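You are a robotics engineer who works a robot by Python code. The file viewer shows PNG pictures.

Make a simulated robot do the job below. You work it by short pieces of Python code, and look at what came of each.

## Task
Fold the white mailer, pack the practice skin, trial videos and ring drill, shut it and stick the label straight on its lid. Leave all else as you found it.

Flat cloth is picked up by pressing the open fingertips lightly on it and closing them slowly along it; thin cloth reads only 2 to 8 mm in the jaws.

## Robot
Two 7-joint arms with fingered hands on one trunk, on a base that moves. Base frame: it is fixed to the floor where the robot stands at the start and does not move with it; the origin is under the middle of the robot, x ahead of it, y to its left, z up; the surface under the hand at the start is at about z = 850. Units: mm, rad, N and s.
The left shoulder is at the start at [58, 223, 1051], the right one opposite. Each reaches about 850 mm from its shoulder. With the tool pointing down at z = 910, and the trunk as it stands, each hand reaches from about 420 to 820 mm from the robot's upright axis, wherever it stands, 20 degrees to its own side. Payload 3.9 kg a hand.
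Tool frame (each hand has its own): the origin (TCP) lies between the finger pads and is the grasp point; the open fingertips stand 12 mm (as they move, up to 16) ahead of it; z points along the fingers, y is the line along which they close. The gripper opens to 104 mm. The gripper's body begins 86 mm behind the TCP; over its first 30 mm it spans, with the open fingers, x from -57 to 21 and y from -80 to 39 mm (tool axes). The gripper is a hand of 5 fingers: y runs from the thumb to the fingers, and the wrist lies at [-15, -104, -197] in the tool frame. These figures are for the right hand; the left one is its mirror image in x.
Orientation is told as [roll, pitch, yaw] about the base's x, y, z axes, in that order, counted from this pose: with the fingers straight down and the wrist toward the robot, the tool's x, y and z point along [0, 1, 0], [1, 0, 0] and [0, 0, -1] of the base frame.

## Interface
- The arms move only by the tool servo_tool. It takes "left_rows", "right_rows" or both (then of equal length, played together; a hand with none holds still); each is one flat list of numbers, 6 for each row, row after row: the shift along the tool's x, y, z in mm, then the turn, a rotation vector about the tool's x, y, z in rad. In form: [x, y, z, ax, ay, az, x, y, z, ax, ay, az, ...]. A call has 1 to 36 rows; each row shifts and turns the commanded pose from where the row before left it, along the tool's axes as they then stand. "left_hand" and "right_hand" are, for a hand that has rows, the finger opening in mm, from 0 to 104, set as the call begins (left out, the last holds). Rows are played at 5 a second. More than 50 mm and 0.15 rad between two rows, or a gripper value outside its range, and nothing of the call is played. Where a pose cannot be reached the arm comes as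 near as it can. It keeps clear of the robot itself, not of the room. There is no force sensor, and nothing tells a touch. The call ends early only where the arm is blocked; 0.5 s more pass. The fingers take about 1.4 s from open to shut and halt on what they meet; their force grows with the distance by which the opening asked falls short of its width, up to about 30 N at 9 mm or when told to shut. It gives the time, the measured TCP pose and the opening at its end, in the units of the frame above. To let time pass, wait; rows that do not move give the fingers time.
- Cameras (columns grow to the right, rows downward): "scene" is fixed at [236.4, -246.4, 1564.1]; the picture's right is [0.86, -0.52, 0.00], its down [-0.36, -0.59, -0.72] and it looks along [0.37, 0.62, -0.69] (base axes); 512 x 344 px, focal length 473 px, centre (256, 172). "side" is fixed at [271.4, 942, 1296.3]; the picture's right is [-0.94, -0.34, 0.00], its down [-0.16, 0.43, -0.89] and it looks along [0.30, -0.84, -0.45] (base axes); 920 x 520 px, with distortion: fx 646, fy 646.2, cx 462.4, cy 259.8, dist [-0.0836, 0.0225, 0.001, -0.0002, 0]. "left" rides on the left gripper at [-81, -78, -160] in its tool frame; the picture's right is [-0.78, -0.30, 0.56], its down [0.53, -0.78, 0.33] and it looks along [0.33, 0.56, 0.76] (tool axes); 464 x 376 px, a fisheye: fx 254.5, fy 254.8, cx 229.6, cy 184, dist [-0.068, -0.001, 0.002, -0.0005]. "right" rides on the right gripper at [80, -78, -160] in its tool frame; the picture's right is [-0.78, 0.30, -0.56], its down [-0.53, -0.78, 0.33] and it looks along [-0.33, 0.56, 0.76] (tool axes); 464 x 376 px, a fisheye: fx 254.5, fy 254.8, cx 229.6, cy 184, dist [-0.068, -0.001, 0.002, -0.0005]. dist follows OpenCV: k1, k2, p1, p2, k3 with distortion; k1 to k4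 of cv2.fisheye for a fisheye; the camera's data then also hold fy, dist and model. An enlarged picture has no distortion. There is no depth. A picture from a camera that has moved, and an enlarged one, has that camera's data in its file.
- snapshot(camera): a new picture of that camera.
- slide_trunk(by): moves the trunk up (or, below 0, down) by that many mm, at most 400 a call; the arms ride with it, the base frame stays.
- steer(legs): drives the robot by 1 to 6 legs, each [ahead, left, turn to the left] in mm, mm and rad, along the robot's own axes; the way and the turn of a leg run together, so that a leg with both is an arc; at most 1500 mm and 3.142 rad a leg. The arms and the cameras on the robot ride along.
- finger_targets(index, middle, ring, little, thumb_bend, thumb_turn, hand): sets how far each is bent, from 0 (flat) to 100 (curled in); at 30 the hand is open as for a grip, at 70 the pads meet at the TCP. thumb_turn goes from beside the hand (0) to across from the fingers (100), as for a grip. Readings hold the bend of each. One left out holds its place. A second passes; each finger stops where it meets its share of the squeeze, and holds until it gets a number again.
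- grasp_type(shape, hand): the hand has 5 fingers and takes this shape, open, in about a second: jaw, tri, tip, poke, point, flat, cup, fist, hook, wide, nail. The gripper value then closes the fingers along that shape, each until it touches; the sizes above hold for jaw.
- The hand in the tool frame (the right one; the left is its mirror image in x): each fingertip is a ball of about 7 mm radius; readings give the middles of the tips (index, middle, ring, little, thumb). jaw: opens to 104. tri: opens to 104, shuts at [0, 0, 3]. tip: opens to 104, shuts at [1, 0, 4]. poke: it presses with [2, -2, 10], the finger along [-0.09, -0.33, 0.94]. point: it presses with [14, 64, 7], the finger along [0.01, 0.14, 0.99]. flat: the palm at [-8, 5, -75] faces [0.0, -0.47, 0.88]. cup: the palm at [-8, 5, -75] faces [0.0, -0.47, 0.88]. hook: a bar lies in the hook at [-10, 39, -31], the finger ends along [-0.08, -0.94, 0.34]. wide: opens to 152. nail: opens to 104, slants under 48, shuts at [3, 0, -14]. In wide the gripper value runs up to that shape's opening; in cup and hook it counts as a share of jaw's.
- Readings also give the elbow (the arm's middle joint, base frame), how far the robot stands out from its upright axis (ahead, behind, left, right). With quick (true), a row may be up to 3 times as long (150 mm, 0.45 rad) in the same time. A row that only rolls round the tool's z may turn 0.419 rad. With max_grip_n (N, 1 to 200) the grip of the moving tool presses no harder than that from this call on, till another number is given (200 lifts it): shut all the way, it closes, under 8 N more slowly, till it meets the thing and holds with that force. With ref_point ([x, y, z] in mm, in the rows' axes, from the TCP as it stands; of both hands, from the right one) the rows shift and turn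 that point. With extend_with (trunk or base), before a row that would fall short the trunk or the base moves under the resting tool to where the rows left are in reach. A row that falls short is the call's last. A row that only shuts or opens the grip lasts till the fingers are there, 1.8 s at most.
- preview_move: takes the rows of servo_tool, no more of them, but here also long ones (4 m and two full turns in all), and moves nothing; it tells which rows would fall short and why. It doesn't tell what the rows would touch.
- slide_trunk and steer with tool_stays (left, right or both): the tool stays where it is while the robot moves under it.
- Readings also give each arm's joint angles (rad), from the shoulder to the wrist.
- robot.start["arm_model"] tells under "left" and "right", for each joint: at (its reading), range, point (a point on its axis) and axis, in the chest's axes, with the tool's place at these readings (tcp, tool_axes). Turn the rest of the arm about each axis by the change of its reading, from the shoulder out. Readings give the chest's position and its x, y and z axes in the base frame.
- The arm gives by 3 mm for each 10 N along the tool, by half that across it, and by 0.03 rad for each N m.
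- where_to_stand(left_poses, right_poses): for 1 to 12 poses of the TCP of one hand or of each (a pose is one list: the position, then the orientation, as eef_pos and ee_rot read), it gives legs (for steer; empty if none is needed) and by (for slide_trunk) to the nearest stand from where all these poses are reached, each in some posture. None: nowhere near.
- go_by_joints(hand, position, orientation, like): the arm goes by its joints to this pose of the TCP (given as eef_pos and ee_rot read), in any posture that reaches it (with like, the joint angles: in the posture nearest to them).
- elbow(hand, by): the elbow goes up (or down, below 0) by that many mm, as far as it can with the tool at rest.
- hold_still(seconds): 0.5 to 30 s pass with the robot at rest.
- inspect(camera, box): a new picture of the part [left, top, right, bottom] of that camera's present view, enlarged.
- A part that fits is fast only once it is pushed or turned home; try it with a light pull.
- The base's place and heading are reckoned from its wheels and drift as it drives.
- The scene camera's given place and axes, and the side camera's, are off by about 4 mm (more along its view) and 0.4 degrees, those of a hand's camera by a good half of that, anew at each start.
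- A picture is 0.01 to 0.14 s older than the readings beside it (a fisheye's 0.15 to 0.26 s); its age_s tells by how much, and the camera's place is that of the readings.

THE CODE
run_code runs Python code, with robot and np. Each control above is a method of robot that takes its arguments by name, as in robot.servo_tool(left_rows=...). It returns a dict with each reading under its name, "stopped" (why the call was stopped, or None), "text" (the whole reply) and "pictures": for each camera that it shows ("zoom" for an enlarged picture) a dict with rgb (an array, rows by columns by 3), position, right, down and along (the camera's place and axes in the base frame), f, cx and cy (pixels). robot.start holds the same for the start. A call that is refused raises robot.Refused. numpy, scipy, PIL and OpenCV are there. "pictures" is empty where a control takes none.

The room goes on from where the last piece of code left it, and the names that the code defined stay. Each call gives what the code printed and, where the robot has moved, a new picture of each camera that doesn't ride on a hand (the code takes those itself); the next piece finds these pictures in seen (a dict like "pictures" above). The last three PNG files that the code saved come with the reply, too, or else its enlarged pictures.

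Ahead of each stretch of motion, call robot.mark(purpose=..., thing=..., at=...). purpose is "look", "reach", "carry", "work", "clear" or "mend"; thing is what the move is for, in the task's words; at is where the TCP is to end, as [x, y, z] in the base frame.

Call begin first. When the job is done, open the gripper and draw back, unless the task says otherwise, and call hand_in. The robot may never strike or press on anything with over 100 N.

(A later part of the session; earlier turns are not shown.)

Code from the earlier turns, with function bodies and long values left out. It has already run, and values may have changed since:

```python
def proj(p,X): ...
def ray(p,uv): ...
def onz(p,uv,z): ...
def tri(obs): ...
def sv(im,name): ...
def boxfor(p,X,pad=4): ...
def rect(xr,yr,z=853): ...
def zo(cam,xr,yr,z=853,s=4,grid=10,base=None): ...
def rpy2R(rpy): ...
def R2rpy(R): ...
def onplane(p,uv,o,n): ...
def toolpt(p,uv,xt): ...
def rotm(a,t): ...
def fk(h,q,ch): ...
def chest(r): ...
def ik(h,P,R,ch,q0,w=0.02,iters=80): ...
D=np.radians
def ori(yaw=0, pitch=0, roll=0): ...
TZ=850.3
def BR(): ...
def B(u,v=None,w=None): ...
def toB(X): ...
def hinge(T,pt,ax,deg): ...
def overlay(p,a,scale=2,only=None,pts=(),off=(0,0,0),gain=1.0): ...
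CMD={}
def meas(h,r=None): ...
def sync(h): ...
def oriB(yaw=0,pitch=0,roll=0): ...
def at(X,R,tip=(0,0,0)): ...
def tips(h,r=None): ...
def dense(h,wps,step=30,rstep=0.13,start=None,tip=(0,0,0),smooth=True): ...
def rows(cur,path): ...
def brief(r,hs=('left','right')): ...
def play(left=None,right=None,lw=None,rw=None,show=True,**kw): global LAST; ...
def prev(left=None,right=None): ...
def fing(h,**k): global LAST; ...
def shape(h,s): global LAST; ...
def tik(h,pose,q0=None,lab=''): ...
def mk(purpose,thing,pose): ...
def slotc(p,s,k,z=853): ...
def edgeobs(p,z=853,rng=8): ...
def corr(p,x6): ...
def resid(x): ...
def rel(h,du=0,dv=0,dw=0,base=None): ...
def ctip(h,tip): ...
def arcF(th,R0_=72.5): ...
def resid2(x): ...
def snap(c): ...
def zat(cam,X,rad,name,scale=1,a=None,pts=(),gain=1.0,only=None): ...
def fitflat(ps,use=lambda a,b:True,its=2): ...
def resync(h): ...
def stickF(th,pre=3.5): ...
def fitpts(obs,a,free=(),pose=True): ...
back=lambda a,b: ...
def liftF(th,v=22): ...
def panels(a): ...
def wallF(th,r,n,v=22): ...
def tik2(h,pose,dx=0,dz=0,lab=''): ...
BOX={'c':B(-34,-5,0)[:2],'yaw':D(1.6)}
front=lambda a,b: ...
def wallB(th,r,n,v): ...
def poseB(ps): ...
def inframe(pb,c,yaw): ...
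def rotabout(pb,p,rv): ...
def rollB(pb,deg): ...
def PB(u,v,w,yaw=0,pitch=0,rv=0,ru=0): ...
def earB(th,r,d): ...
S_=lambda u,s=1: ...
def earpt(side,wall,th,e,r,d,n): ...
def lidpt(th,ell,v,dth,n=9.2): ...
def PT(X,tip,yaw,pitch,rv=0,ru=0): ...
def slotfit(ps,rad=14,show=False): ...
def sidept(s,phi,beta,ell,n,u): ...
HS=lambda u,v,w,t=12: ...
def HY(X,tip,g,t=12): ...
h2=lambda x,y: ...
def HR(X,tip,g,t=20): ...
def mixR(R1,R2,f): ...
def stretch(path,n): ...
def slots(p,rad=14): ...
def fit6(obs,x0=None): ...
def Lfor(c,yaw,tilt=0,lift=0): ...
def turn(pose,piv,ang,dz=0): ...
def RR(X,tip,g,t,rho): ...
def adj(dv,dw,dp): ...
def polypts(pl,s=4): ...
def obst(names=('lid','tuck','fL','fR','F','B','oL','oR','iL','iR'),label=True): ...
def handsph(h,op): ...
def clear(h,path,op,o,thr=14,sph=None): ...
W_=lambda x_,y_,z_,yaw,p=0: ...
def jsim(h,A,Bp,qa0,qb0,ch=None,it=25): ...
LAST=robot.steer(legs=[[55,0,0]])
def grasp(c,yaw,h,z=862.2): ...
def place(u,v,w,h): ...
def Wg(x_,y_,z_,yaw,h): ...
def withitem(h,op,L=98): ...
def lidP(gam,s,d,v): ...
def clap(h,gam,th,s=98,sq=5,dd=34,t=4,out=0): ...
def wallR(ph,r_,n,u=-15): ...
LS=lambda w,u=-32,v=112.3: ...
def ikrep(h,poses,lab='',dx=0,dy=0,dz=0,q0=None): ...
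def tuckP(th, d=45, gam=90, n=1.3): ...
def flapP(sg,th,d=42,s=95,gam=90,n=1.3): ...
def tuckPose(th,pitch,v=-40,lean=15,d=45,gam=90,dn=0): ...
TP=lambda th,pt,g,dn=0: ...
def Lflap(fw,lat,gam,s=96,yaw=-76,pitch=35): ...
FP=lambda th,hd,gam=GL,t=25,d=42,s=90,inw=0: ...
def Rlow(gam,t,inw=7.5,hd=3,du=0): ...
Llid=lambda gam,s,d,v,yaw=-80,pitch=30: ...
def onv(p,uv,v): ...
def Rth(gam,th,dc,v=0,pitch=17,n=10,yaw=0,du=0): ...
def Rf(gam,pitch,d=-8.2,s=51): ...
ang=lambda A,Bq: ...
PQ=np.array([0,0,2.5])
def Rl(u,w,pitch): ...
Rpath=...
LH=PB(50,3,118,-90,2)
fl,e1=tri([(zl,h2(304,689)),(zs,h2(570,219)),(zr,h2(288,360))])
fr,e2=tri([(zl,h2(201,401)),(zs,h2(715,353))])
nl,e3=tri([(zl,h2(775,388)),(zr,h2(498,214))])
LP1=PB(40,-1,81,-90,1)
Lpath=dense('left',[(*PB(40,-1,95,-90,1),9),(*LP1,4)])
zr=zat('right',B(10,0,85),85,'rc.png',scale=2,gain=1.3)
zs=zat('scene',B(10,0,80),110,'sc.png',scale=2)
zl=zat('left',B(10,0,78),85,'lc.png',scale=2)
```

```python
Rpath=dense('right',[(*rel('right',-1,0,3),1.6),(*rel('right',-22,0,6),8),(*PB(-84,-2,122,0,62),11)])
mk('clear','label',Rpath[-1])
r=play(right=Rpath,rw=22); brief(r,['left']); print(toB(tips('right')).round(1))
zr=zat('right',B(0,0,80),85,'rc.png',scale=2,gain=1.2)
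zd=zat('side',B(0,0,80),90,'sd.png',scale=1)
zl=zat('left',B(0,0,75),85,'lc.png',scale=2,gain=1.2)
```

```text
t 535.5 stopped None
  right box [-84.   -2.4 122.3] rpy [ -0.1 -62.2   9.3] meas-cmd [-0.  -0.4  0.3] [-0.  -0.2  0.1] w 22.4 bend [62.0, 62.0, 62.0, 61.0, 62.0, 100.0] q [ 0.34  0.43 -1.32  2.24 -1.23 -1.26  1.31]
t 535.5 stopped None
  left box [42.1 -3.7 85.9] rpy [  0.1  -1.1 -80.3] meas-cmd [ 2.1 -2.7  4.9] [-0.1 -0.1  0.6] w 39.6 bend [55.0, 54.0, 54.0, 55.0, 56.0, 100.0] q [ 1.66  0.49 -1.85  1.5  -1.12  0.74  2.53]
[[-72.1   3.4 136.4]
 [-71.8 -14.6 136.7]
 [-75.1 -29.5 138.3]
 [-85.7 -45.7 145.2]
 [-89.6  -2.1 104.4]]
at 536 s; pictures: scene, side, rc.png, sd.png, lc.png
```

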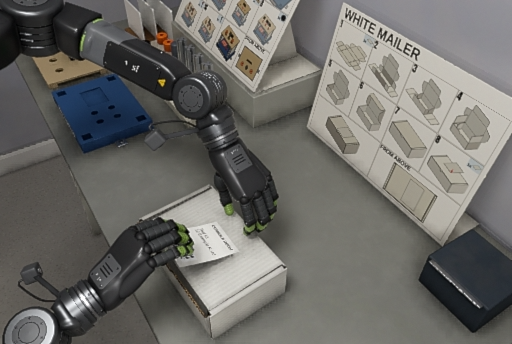

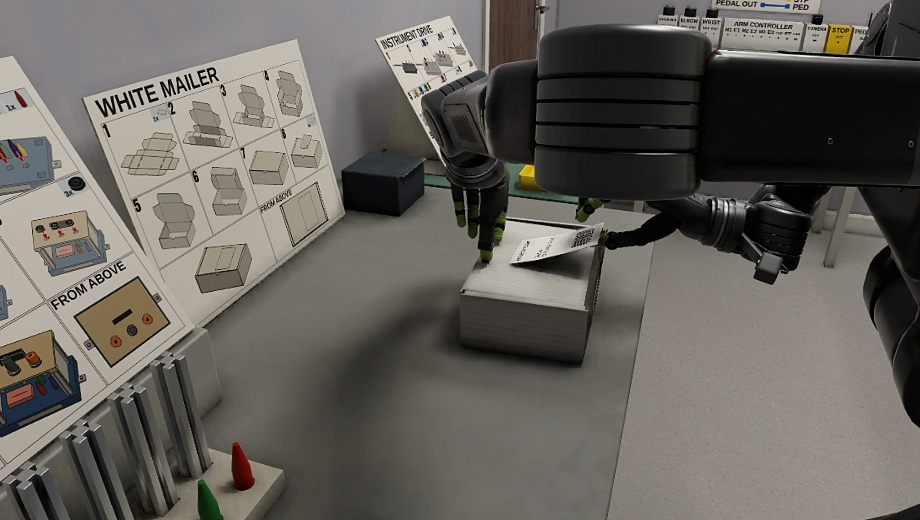

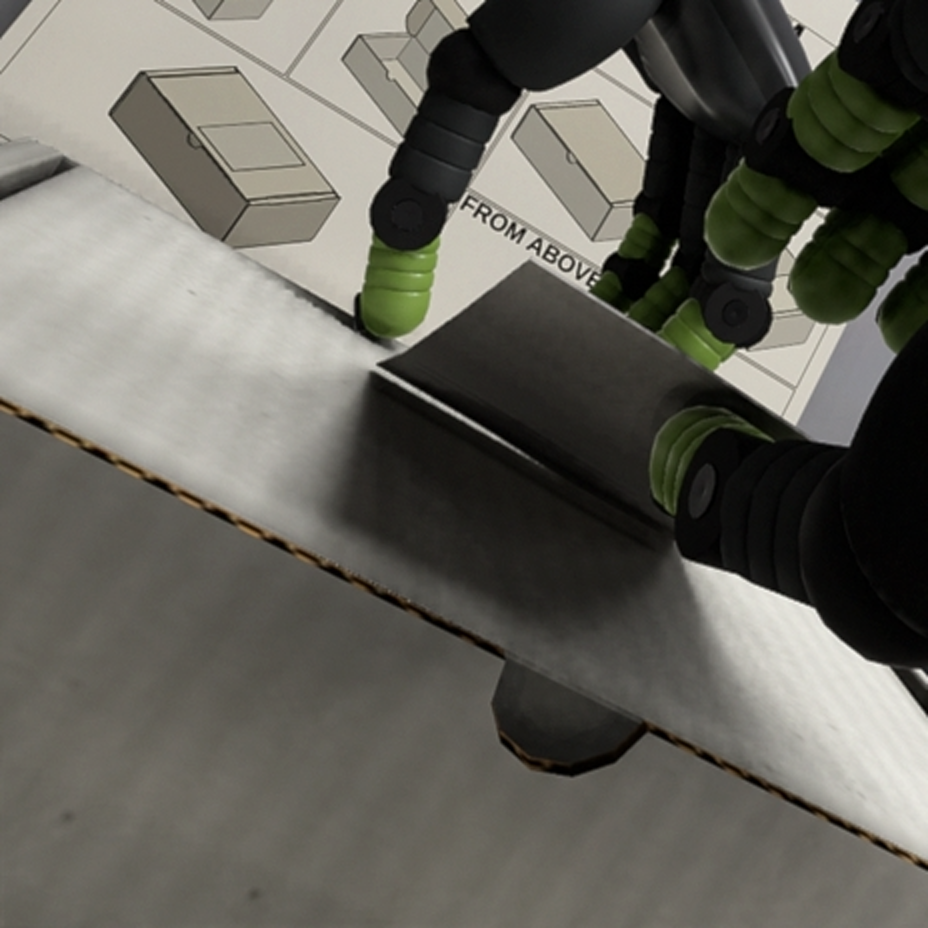

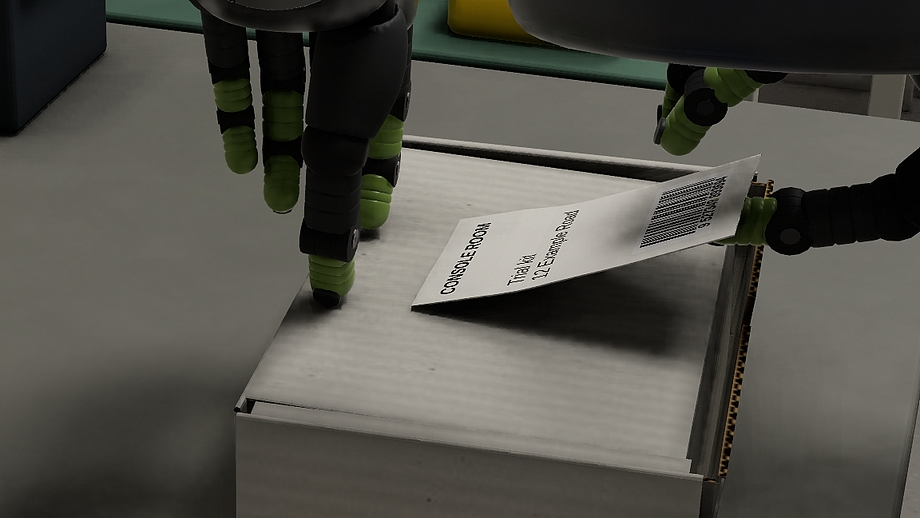

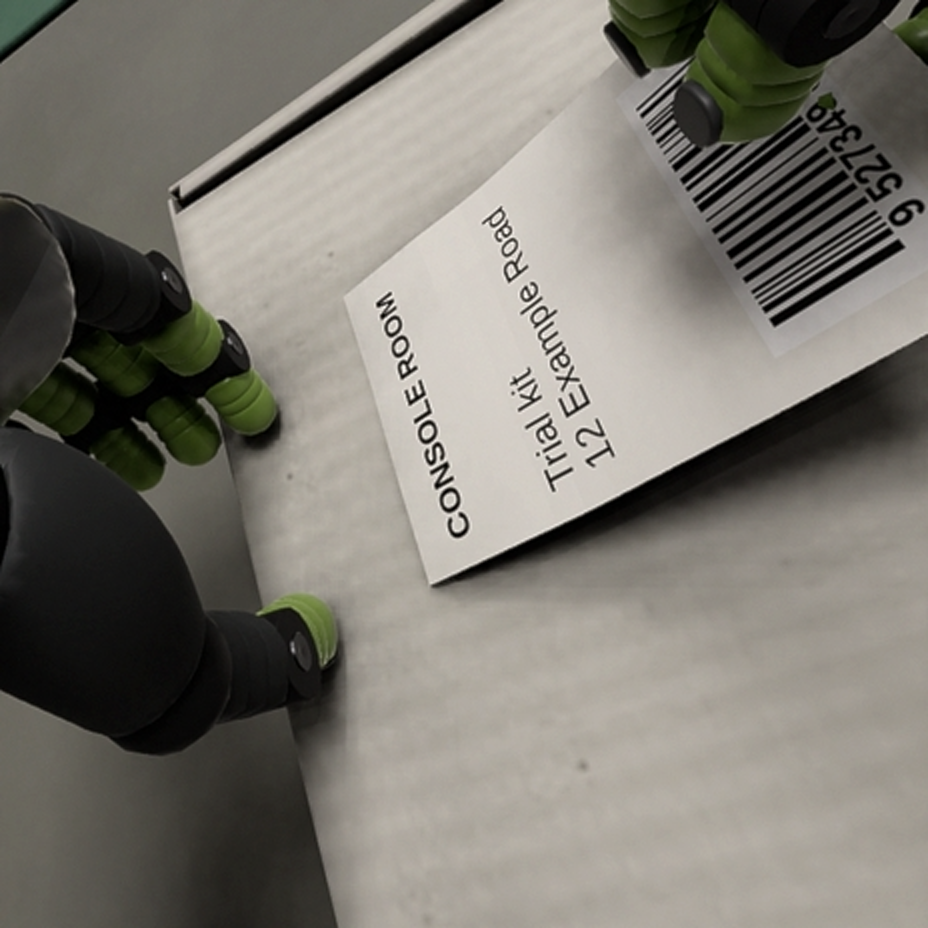

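```python
Tt=tips('right')[4]
zr=zat('right',Tt+[5,0,3],35,'rc.png',scale=2,gain=1.8)
zd=zat('side',Tt+[10,0,0],35,'sd.png',scale=1,gain=1.4)
zl=zat('left',Tt+[5,0,8],35,'lc.png',scale=2,gain=1.4)
print(LAST['right_fingertips'],LAST['right_bend'],LAST['text'][-600:])
```

```text
[[5.8, 18.0, 4.0], [-12.2, 18.4, 4.1], [-27.1, 18.3, 0.4], [-43.3, 19.4, -12.2], [0.4, -18.4, 3.4]] [62.0, 62.0, 62.0, 61.0, 62.0, 100.0] w
right_bend: [62.0, 62.0, 62.0, 61.0, 62.0, 100.0]
right_fingertips: [[5.8, 18.0, 4.0], [-12.2, 18.4, 4.1], [-27.1, 18.3, 0.4], [-43.3, 19.4, -12.2], [0.4, -18.4, 3.4]]
right_joint angles: [0.337, 0.433, -1.325, 2.243, -1.227, -1.264, 1.307]
right_elbow: [107.7, -133.6, 900.7]
right joints allow a turn about the tool's z of: [1.047, -4.014]
trunk travel left (down, up): [-306.0, 86.0]
robot x, y, heading: [-8.3, 208.4, -0.004]
stands out: [563.0, 364.0, 436.0, 409.0]
chest position: [-28.2, 208.2, 1190.6]
chest axes: [[0.9996, -0.0012, -0.028], [0.0012, 1.0, -0.0001], [0.028, 0.0001, 0.9996]]
at 536 s; pictures: rc.png, sd.png, lc.png
```

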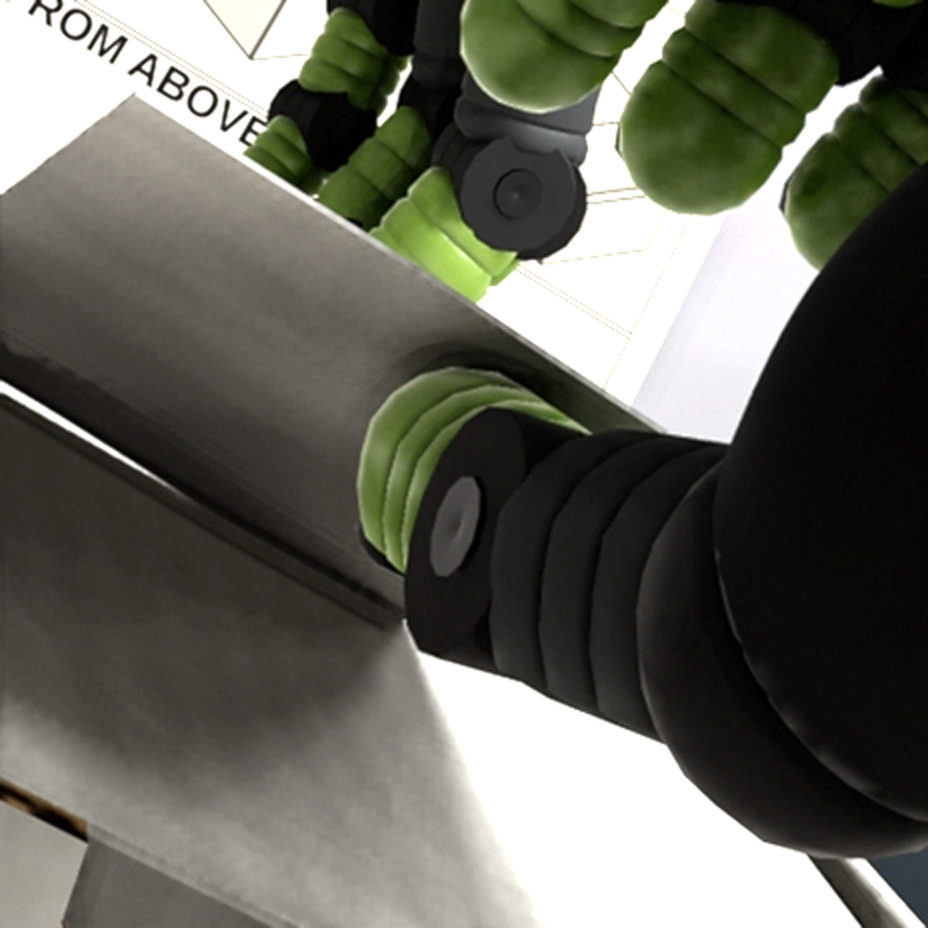

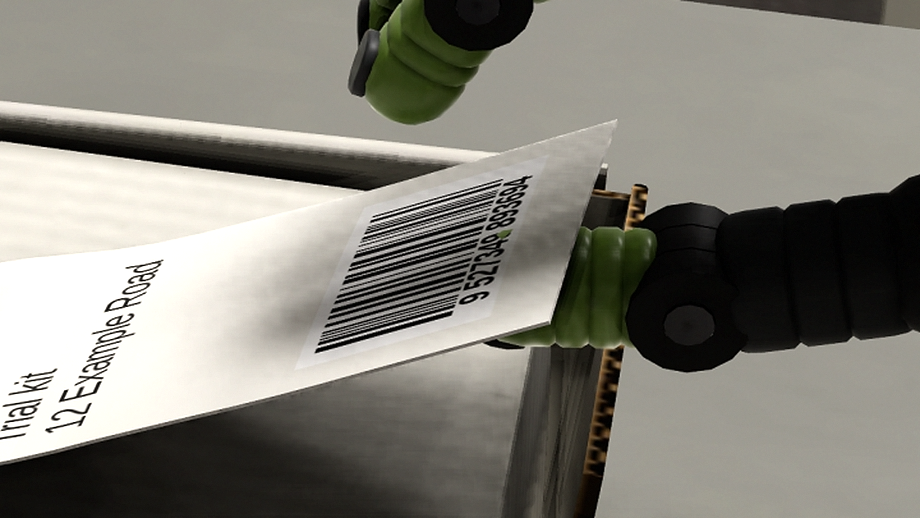

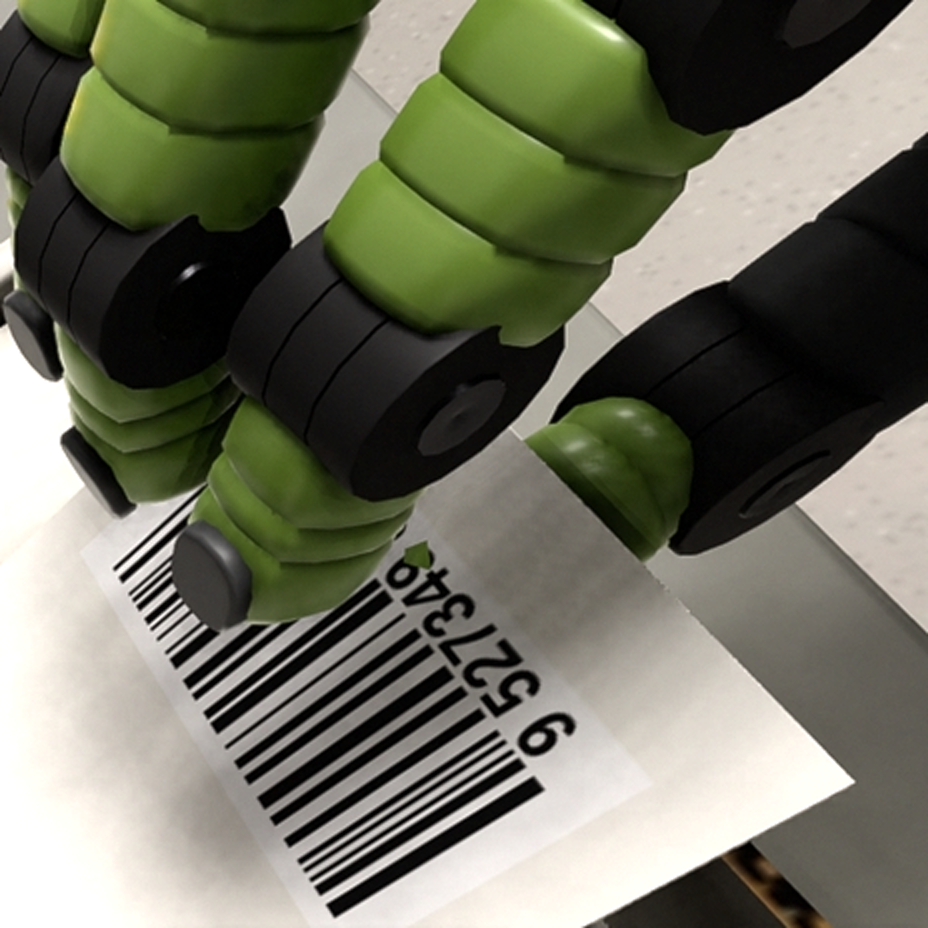

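```python
zs=zat('scene',B(-20,0,60),150,'sc.png',scale=2)
zd=zat('side',B(-25,0,70),130,'sd.png',scale=1,gain=1.2)
zl=zat('left',B(-25,-10,75),120,'lc.png',scale=2,gain=1.2)
```

```text
at 536 s; pictures: sc.png, sd.png, lc.png
```

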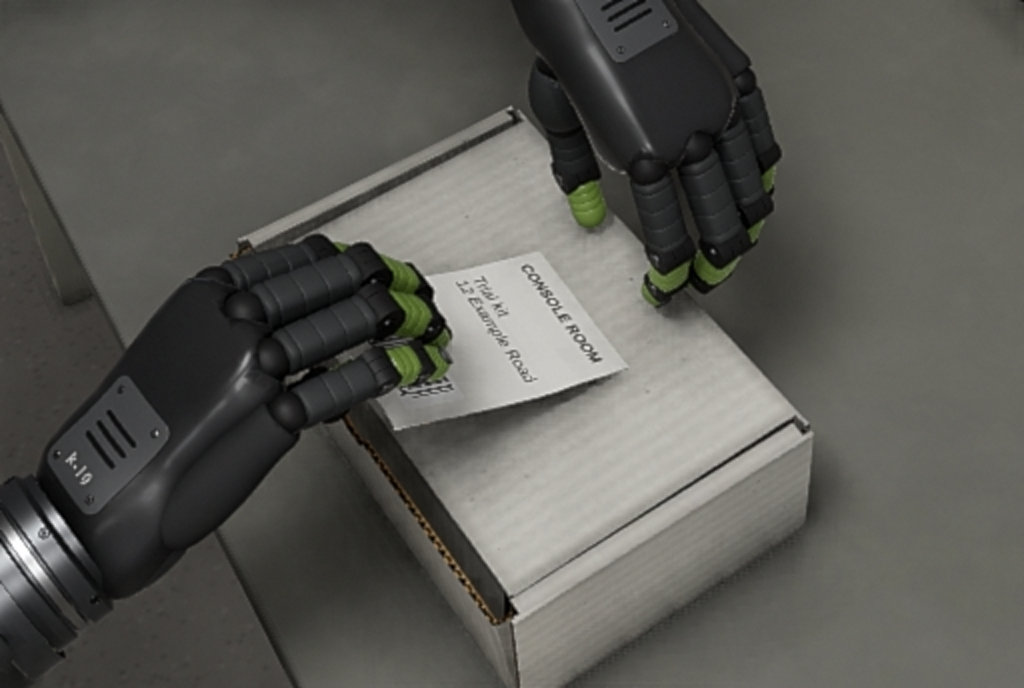

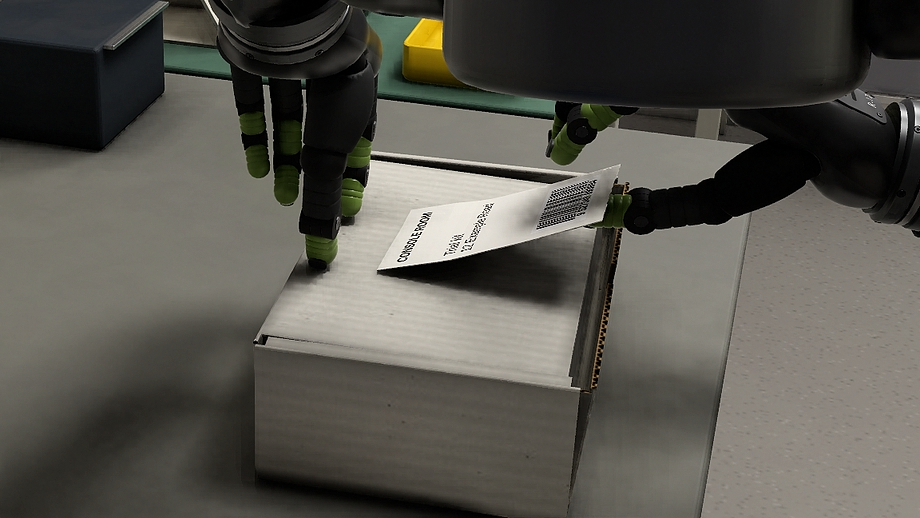

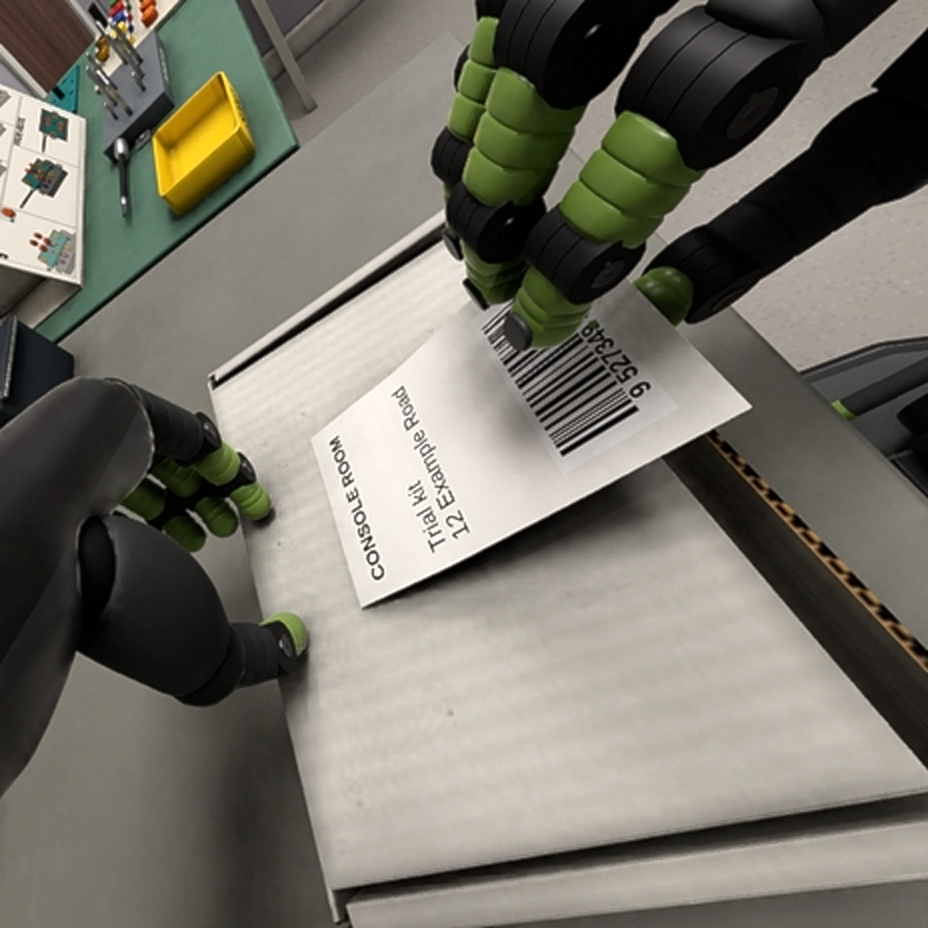

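```python
T3=lambda o:tri([(p,(uv if p is zd else h2(*uv))) for p,uv in o])
LC={}
for n,o in dict(rl=[(zs,(520,123)),(zl,(333,889)),(zd,(260,335))],rr=[(zs,(795,416)),(zl,(213,389))],fr=[(zs,(509,597))],fl=[(zd,(570,377))]).items():
    if len(o)>1: X,e=T3(o)
    else: p,uv=o[0]; X,e=onz(p,uv if p is zd else h2(*uv),TZ+69)[0],0
    LC[n]=X; print(n,X.round(1),toB(X).round(1),e)
y1=ang(LC['rr'],LC['rl'])-90; print(y1,ang(LC['fr'],LC['fl'])-90)
mid=(LC['rl']+LC['rr'])/2
BOX['yaw']=D(y1); BOX['c']=(mid-BR()@[71,0,0])[:2]; print(BOX)
for n,o in dict(farL=[(zs,(538,251)),(zl,(362,607)),(zd,(377,270))],farR=[(zs,(628,367)),(zl,(310,440)),(zd,(411,210))],nearL=[(zl,(752,407)),(zd,(604,220))],nearR=[(zs,(394,430)),(zd,(620,164))]).items():
    X,e=T3(o); print(n,toB(X).round(1),e)
print(toB(tips('right')).round(1),toB(CMD['right'][0])); print(toB(tips('left')).round(1)); print(B(-78,117,0),B(-78,-117,0))
```

```text
rl [491.  328.8 922.4] [57.4 97.9 72.1] [1.2, 0.9, 1.5]
rr [509.2 118.9 922.7] [  42.2 -112.2   72.4] [0.8, 0.8]
fr [371.1 107.7 919.3] [ -95.9 -101.4   69. ] 0
fl [352.7 311.5 919.3] [-81.8 102.7  69. ] 0
4.967494577209038 5.14937048730647
{'c': array([429.37, 217.69]), 'yaw': np.float64(0.08669913594726139)}
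farL [32.3 31.  74.2] [0.4, 0.8, 0.5]
farR [ 29.4 -44.1  72.8] [0.2, 0.4, 0.2]
nearL [-73.1  34.2 116. ] [0.4, 0.4]
nearR [-76.4 -41.  113. ] [0.4, 0.4]
[[-51.4   1.7 136.4]
 [-49.8 -16.2 136.7]
 [-52.  -31.3 138.3]
 [-61.4 -48.3 145.2]
 [-68.4  -5.  104.4]] [-62.82  -4.53 122.  ]
[[ 59.4 -24.5  82.3]
 [ 77.4 -24.6  82.3]
 [ 91.6 -23.1  86.1]
 [107.5 -23.2  98.4]
 [ 61.2  30.6  82.2]]
[341.53 327.5  850.3 ] [361.79  94.38 850.3 ]
at 536 s; pictures: none, as the robot has not moved
```

```python
R1=PB(-63,-4.5,121,4.3,63)
mk('mend','label: take hold again and lift it clear',PB(-22,-2,150,6,72))
Rpath=[R1]*4+dense('right',[(*PB(-52,-4,138,4.8,68),7),(*PB(-38,-3,151,5.5,72),7),(*PB(-22,-2,149,6,72),7)])
LH=PB(52,0,120,-90,1)
Lpath=[CMD['left']]*7+dense('left',[(*rel('left',0,0,12),6),(*LH,10)])
r=play(Lpath,Rpath,rw=0); print(r['right_fingertips'],r['right_bend'])
zr=zat('right',B(15,0,115),95,'rc.png',scale=2,gain=1.2)
zs=zat('scene',B(15,0,90),120,'sc.png',scale=2)
zl=zat('left',B(20,0,100),90,'lc.png',scale=2)
```

```text
t 539.4 stopped None
  left box [ 54.3  -1.9 122.4] rpy [ -0.1  -1.1 -84.3] meas-cmd [ 2.3 -1.9  2.4] [-0.2  0.1  0.7] w 40.1 bend [55.0, 54.0, 54.0, 55.0, 55.0, 100.0] q [ 1.71  0.49 -1.8   1.51 -1.07  0.83  2.48]
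  right box [-22.1  -2.7 147.9] rpy [ -0.2 -71.9  10.9] meas-cmd [-0.1 -0.7 -1.1] [-0.1  0.1 -0.2] w 0.0 bend [71.0, 71.0, 72.0, 72.0, 67.0, 100.0] q [ 0.42  0.44 -1.28  2.13 -1.33 -1.16  1.47]
[[6.0, 2.7, 2.9], [-9.4, 1.3, 4.5], [-27.4, 0.2, 0.4], [-43.4, 1.4, -11.6], [1.9, -6.7, 0.6]] [71.0, 71.0, 72.0, 72.0, 67.0, 100.0]
at 539 s; pictures: scene, side, rc.png, sc.png, lc.png
```

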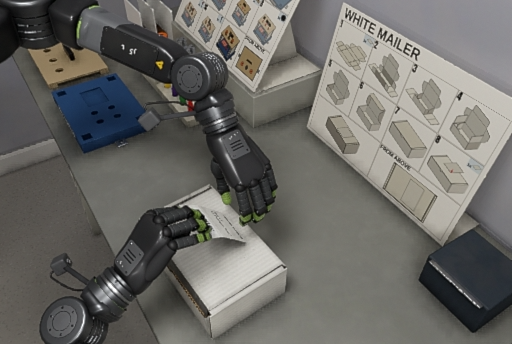

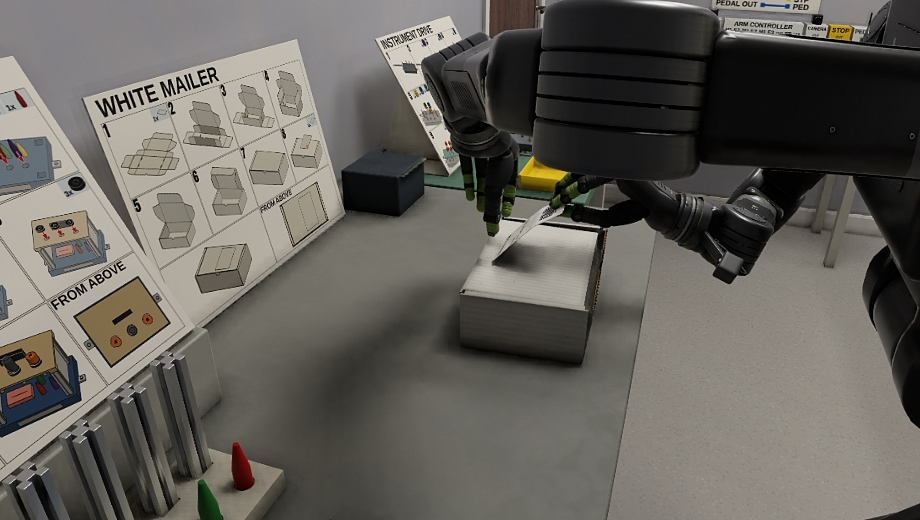

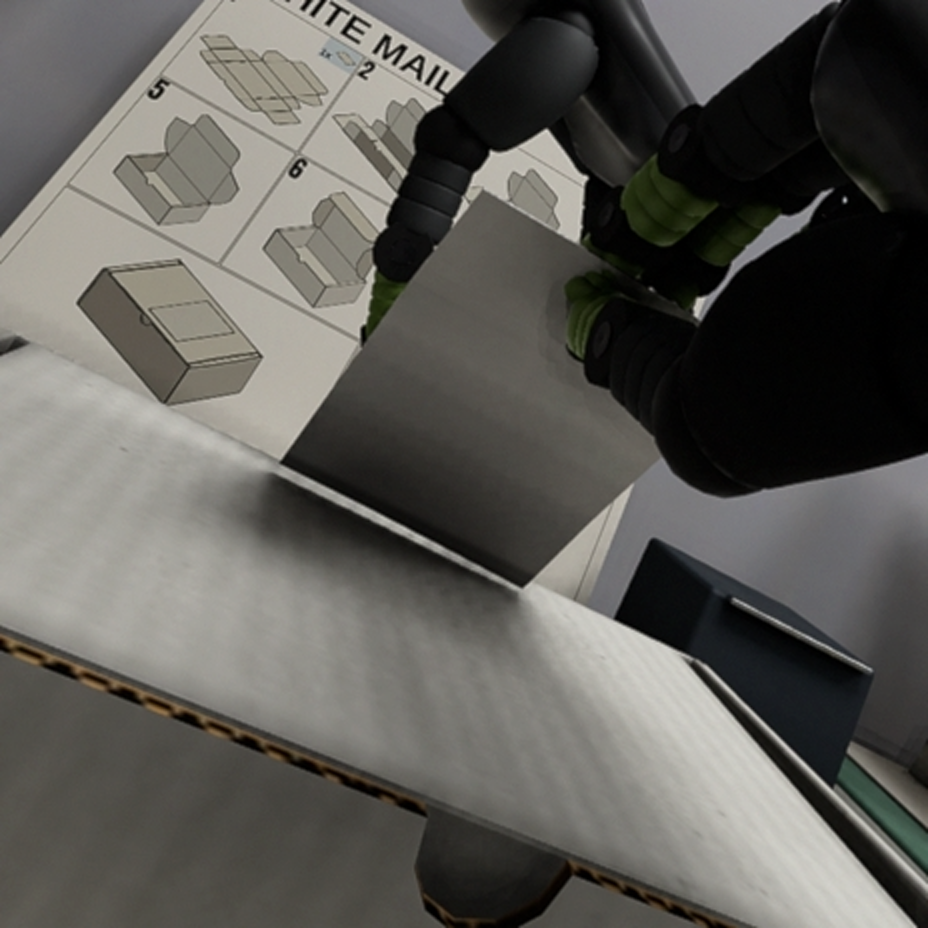

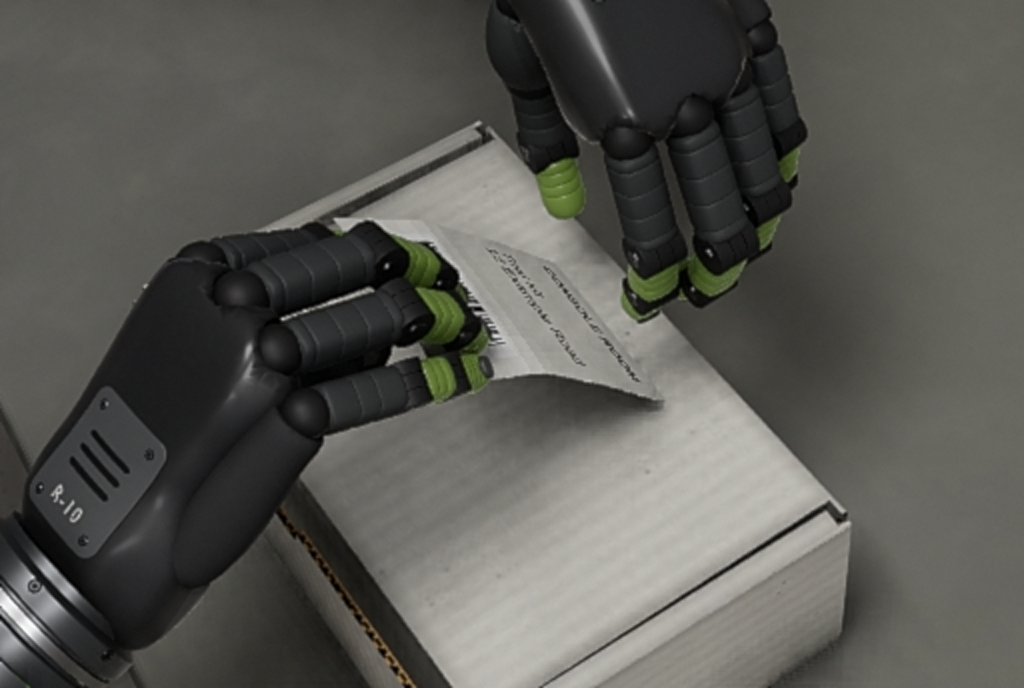

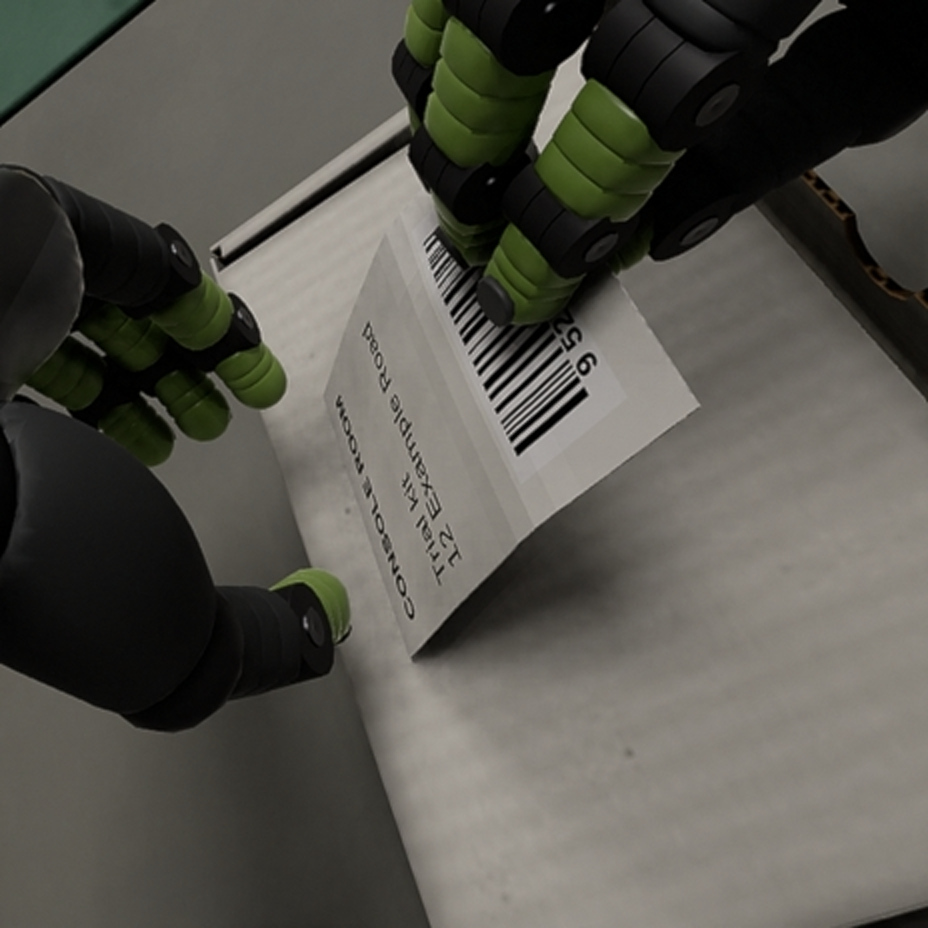

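```python
T3=lambda o:tri([(p,h2(*uv)) for p,uv in o])
for n,o in dict(farL=[(zr,(279,462)),(zl,(413,657)),(zs,(553,261))],farR=[(zr,(523,588)),(zl,(324,398)),(zs,(663,402))],nearL=[(zr,(485,192)),(zl,(700,405)),(zs,(334,218))],lidRR=[(zl,(217,271)),(zs,(828,501))]).items():
    X,e=T3(o); print(n,toB(X).round(1),e)
for p,uvs in [(zl,[(217,271),(431,925)]),(zs,[(828,501),(495,138)])]:
    Q=np.array([toB(onz(p,h2(*uv),TZ+74))[0] for uv in uvs]); print(Q.round(1),'lid',round(ang(Q[0],Q[1])-90,1))
print(toB(tips('right')).round(1),toB(CMD['right'][0]+CMD['right'][1]@PQ))
```

```text
farL [52.4 35.6 77.8] [0.4, 0.7, 0.7]
farR [ 49.6 -39.5  76. ] [0.8, 0.9, 0.7]
nearL [-29.2  37.3 153. ] [0.4, 0.4, 0.6]
lidRR [  70.9 -105.2   73.2] [0.5, 0.5]
[[  70.  -104.4   74. ]
 [  71.2   85.3   74. ]] lid -0.3
[[  71.1 -105.6   74. ]
 [  71.4  104.9   74. ]] lid -0.1
[[-19.1   3.6 149.6]
 [-16.5 -11.6 147.7]
 [-18.9 -29.9 148. ]
 [-28.3 -46.9 152.9]
 [-23.8  -1.  141.3]] [-19.64  -1.75 148.23]
at 539 s; pictures: none, as the robot has not moved
```

```python
def Rl(u,w,pitch): return PT((u,-0.8,w),PQ,6.7,pitch)
Rpath=dense('right',[(*Rl(-15,150,72),3),(*Rl(-12.3,148.5,72),3),(*Rl(-12.5,144.5,72),2.5),(*Rl(-24.3,130,72),5),(*Rl(-31.5,118,71),5),(*Rl(-36,108.5,69),4)],tip=PQ)
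mk('mend','label: lay it on the lid again',Rpath[-1])
r=play(right=Rpath); print(toB(tips('right')).round(1))
zs=zat('scene',B(10,0,80),110,'sc.png',scale=2)
zl=zat('left',B(10,0,78),85,'lc.png',scale=2)
```

```text
t 543.1 stopped None
  right box [-38.4  -1.1 108.6] rpy [ -0.7 -69.2  12.1] meas-cmd [-0.1  0.  -0.8] [-0.2 -0.2 -0.2] w 0.0 bend [71.0, 72.0, 72.0, 72.0, 67.0, 100.0] q [ 0.37  0.46 -1.33  2.1  -1.38 -1.17  1.53]
[[-35.4   5.3 110.1]
 [-33.5 -11.4 108.1]
 [-34.9 -28.2 108.8]
 [-43.8 -45.3 114.2]
 [-40.4   0.6 102.1]]
at 543 s; pictures: scene, side, sc.png, lc.png
```

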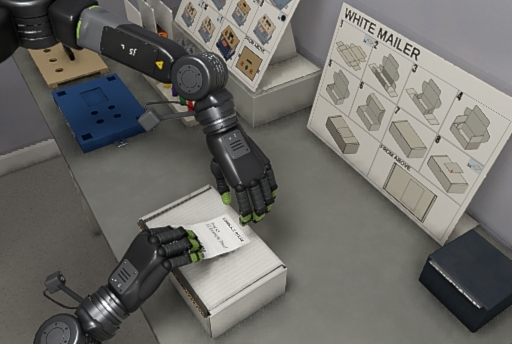

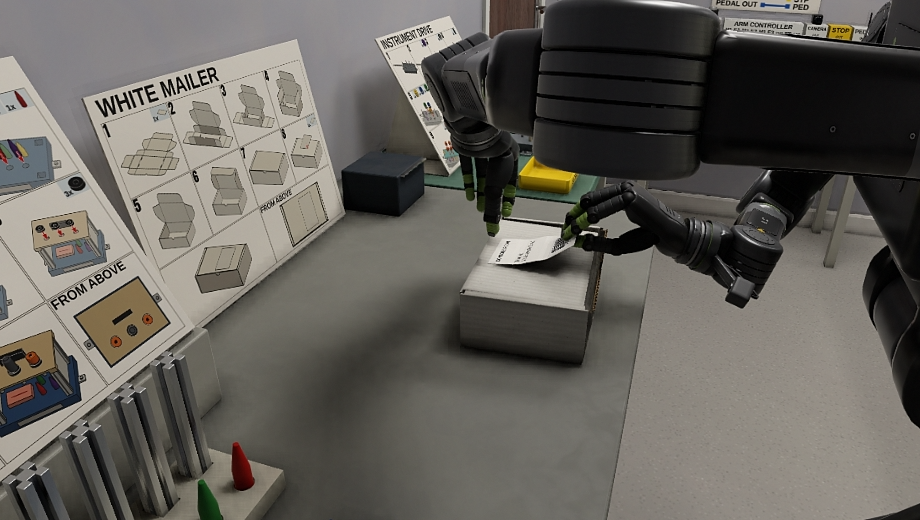

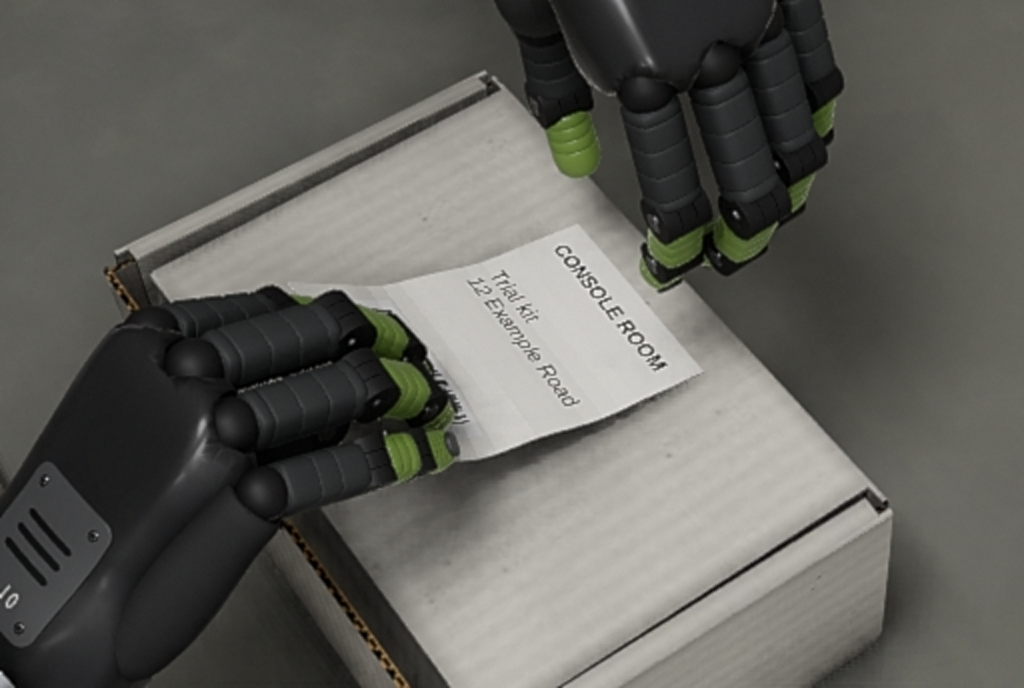

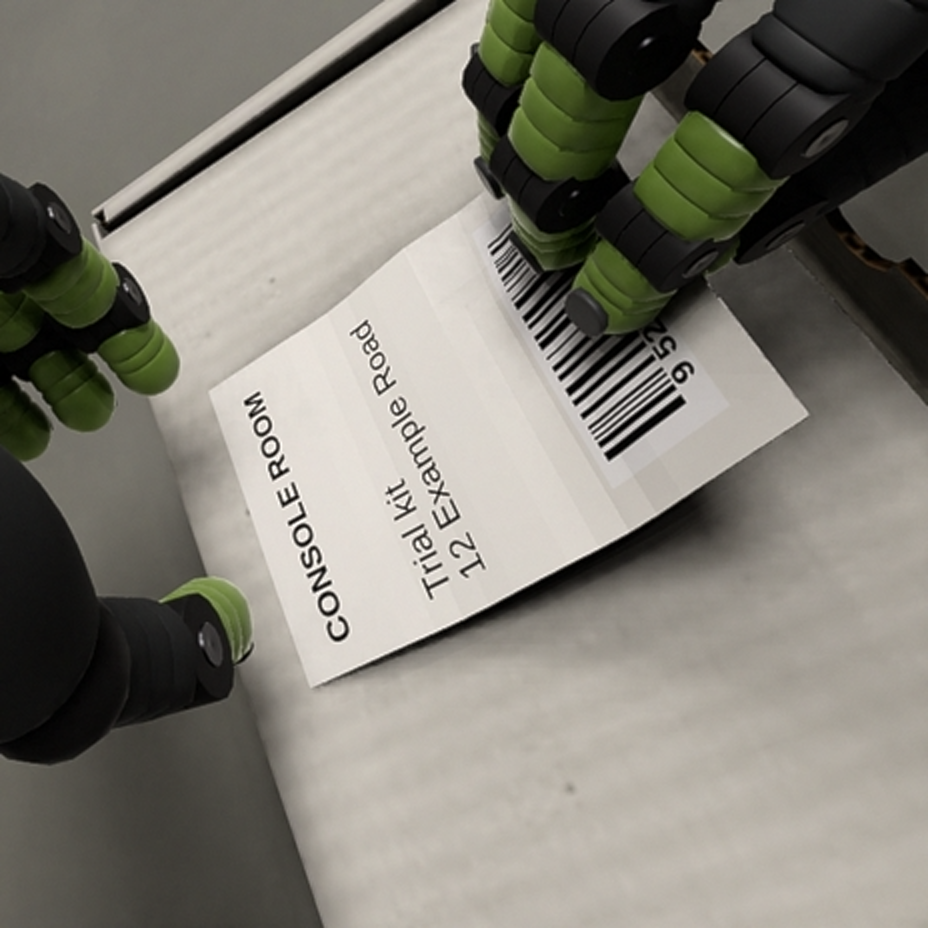

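```python
C3={}
for n,o in dict(farL=[(zl,(312,688)),(zs,(579,224))],farR=[(zl,(209,390)),(zs,(704,372))],nearL=[(zl,(809,413)),(zs,(287,283))]).items():
    X,e=T3(o); C3[n]=toB(X); print(n,toB(X).round(1),e)
sk=ang(C3['farR'],C3['farL'])-90; print(sk)
if abs(sk)<2 and abs(C3['farL'][0]-58.5)<5:
    LP1=PB(30,1.5,78.5,-90,1)
    Lpath=dense('left',[(*PB(32,1.5,98,-90,1),9),(*LP1,4)])
    mk('work','label: press its far end on the lid',LP1)
    r=play(Lpath,[CMD['right']]*3+dense('right',[(*rel('right',0,0,-3),1)])); print(toB(tips('left')).round(1))
    zs=zat('scene',B(10,0,80),110,'sc.png',scale=2)
    zl=zat('left',B(10,0,78),85,'lc.png',scale=2,gain=1.2)
```

```text
farL [57.5 35.4 73.7] [1.0, 1.0]
farR [ 55.4 -40.2  73.7] [0.9, 0.9]
nearL [-46.4  37.8 114.2] [0.2, 0.2]
-1.5735545067006882
t 545.1 stopped None
  left box [30.9 -2.1 85.6] rpy [ -0.1  -1.3 -84.3] meas-cmd [ 0.9 -3.6  7.1] [-0.3  0.   0.7] w 40.4 bend [55.0, 54.0, 54.0, 55.0, 54.0, 100.0] q [ 1.67  0.52 -1.85  1.59 -1.14  0.73  2.53]
  right box [-37.9  -1.4 105.4] rpy [ -0.6 -69.2  12.1] meas-cmd [ 0.4 -0.3 -1. ] [-0.2 -0.3 -0.1] w 0.0 bend [71.0, 72.0, 72.0, 72.0, 67.0, 100.0] q [ 0.36  0.46 -1.33  2.09 -1.38 -1.17  1.54]
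[[ 25.2 -29.1  82.1]
 [ 43.1 -30.5  82. ]
 [ 57.4 -29.9  85.8]
 [ 73.4 -31.1  98. ]
 [ 30.9  25.7  81.8]]
at 545 s; pictures: scene, side, sc.png, lc.png
```

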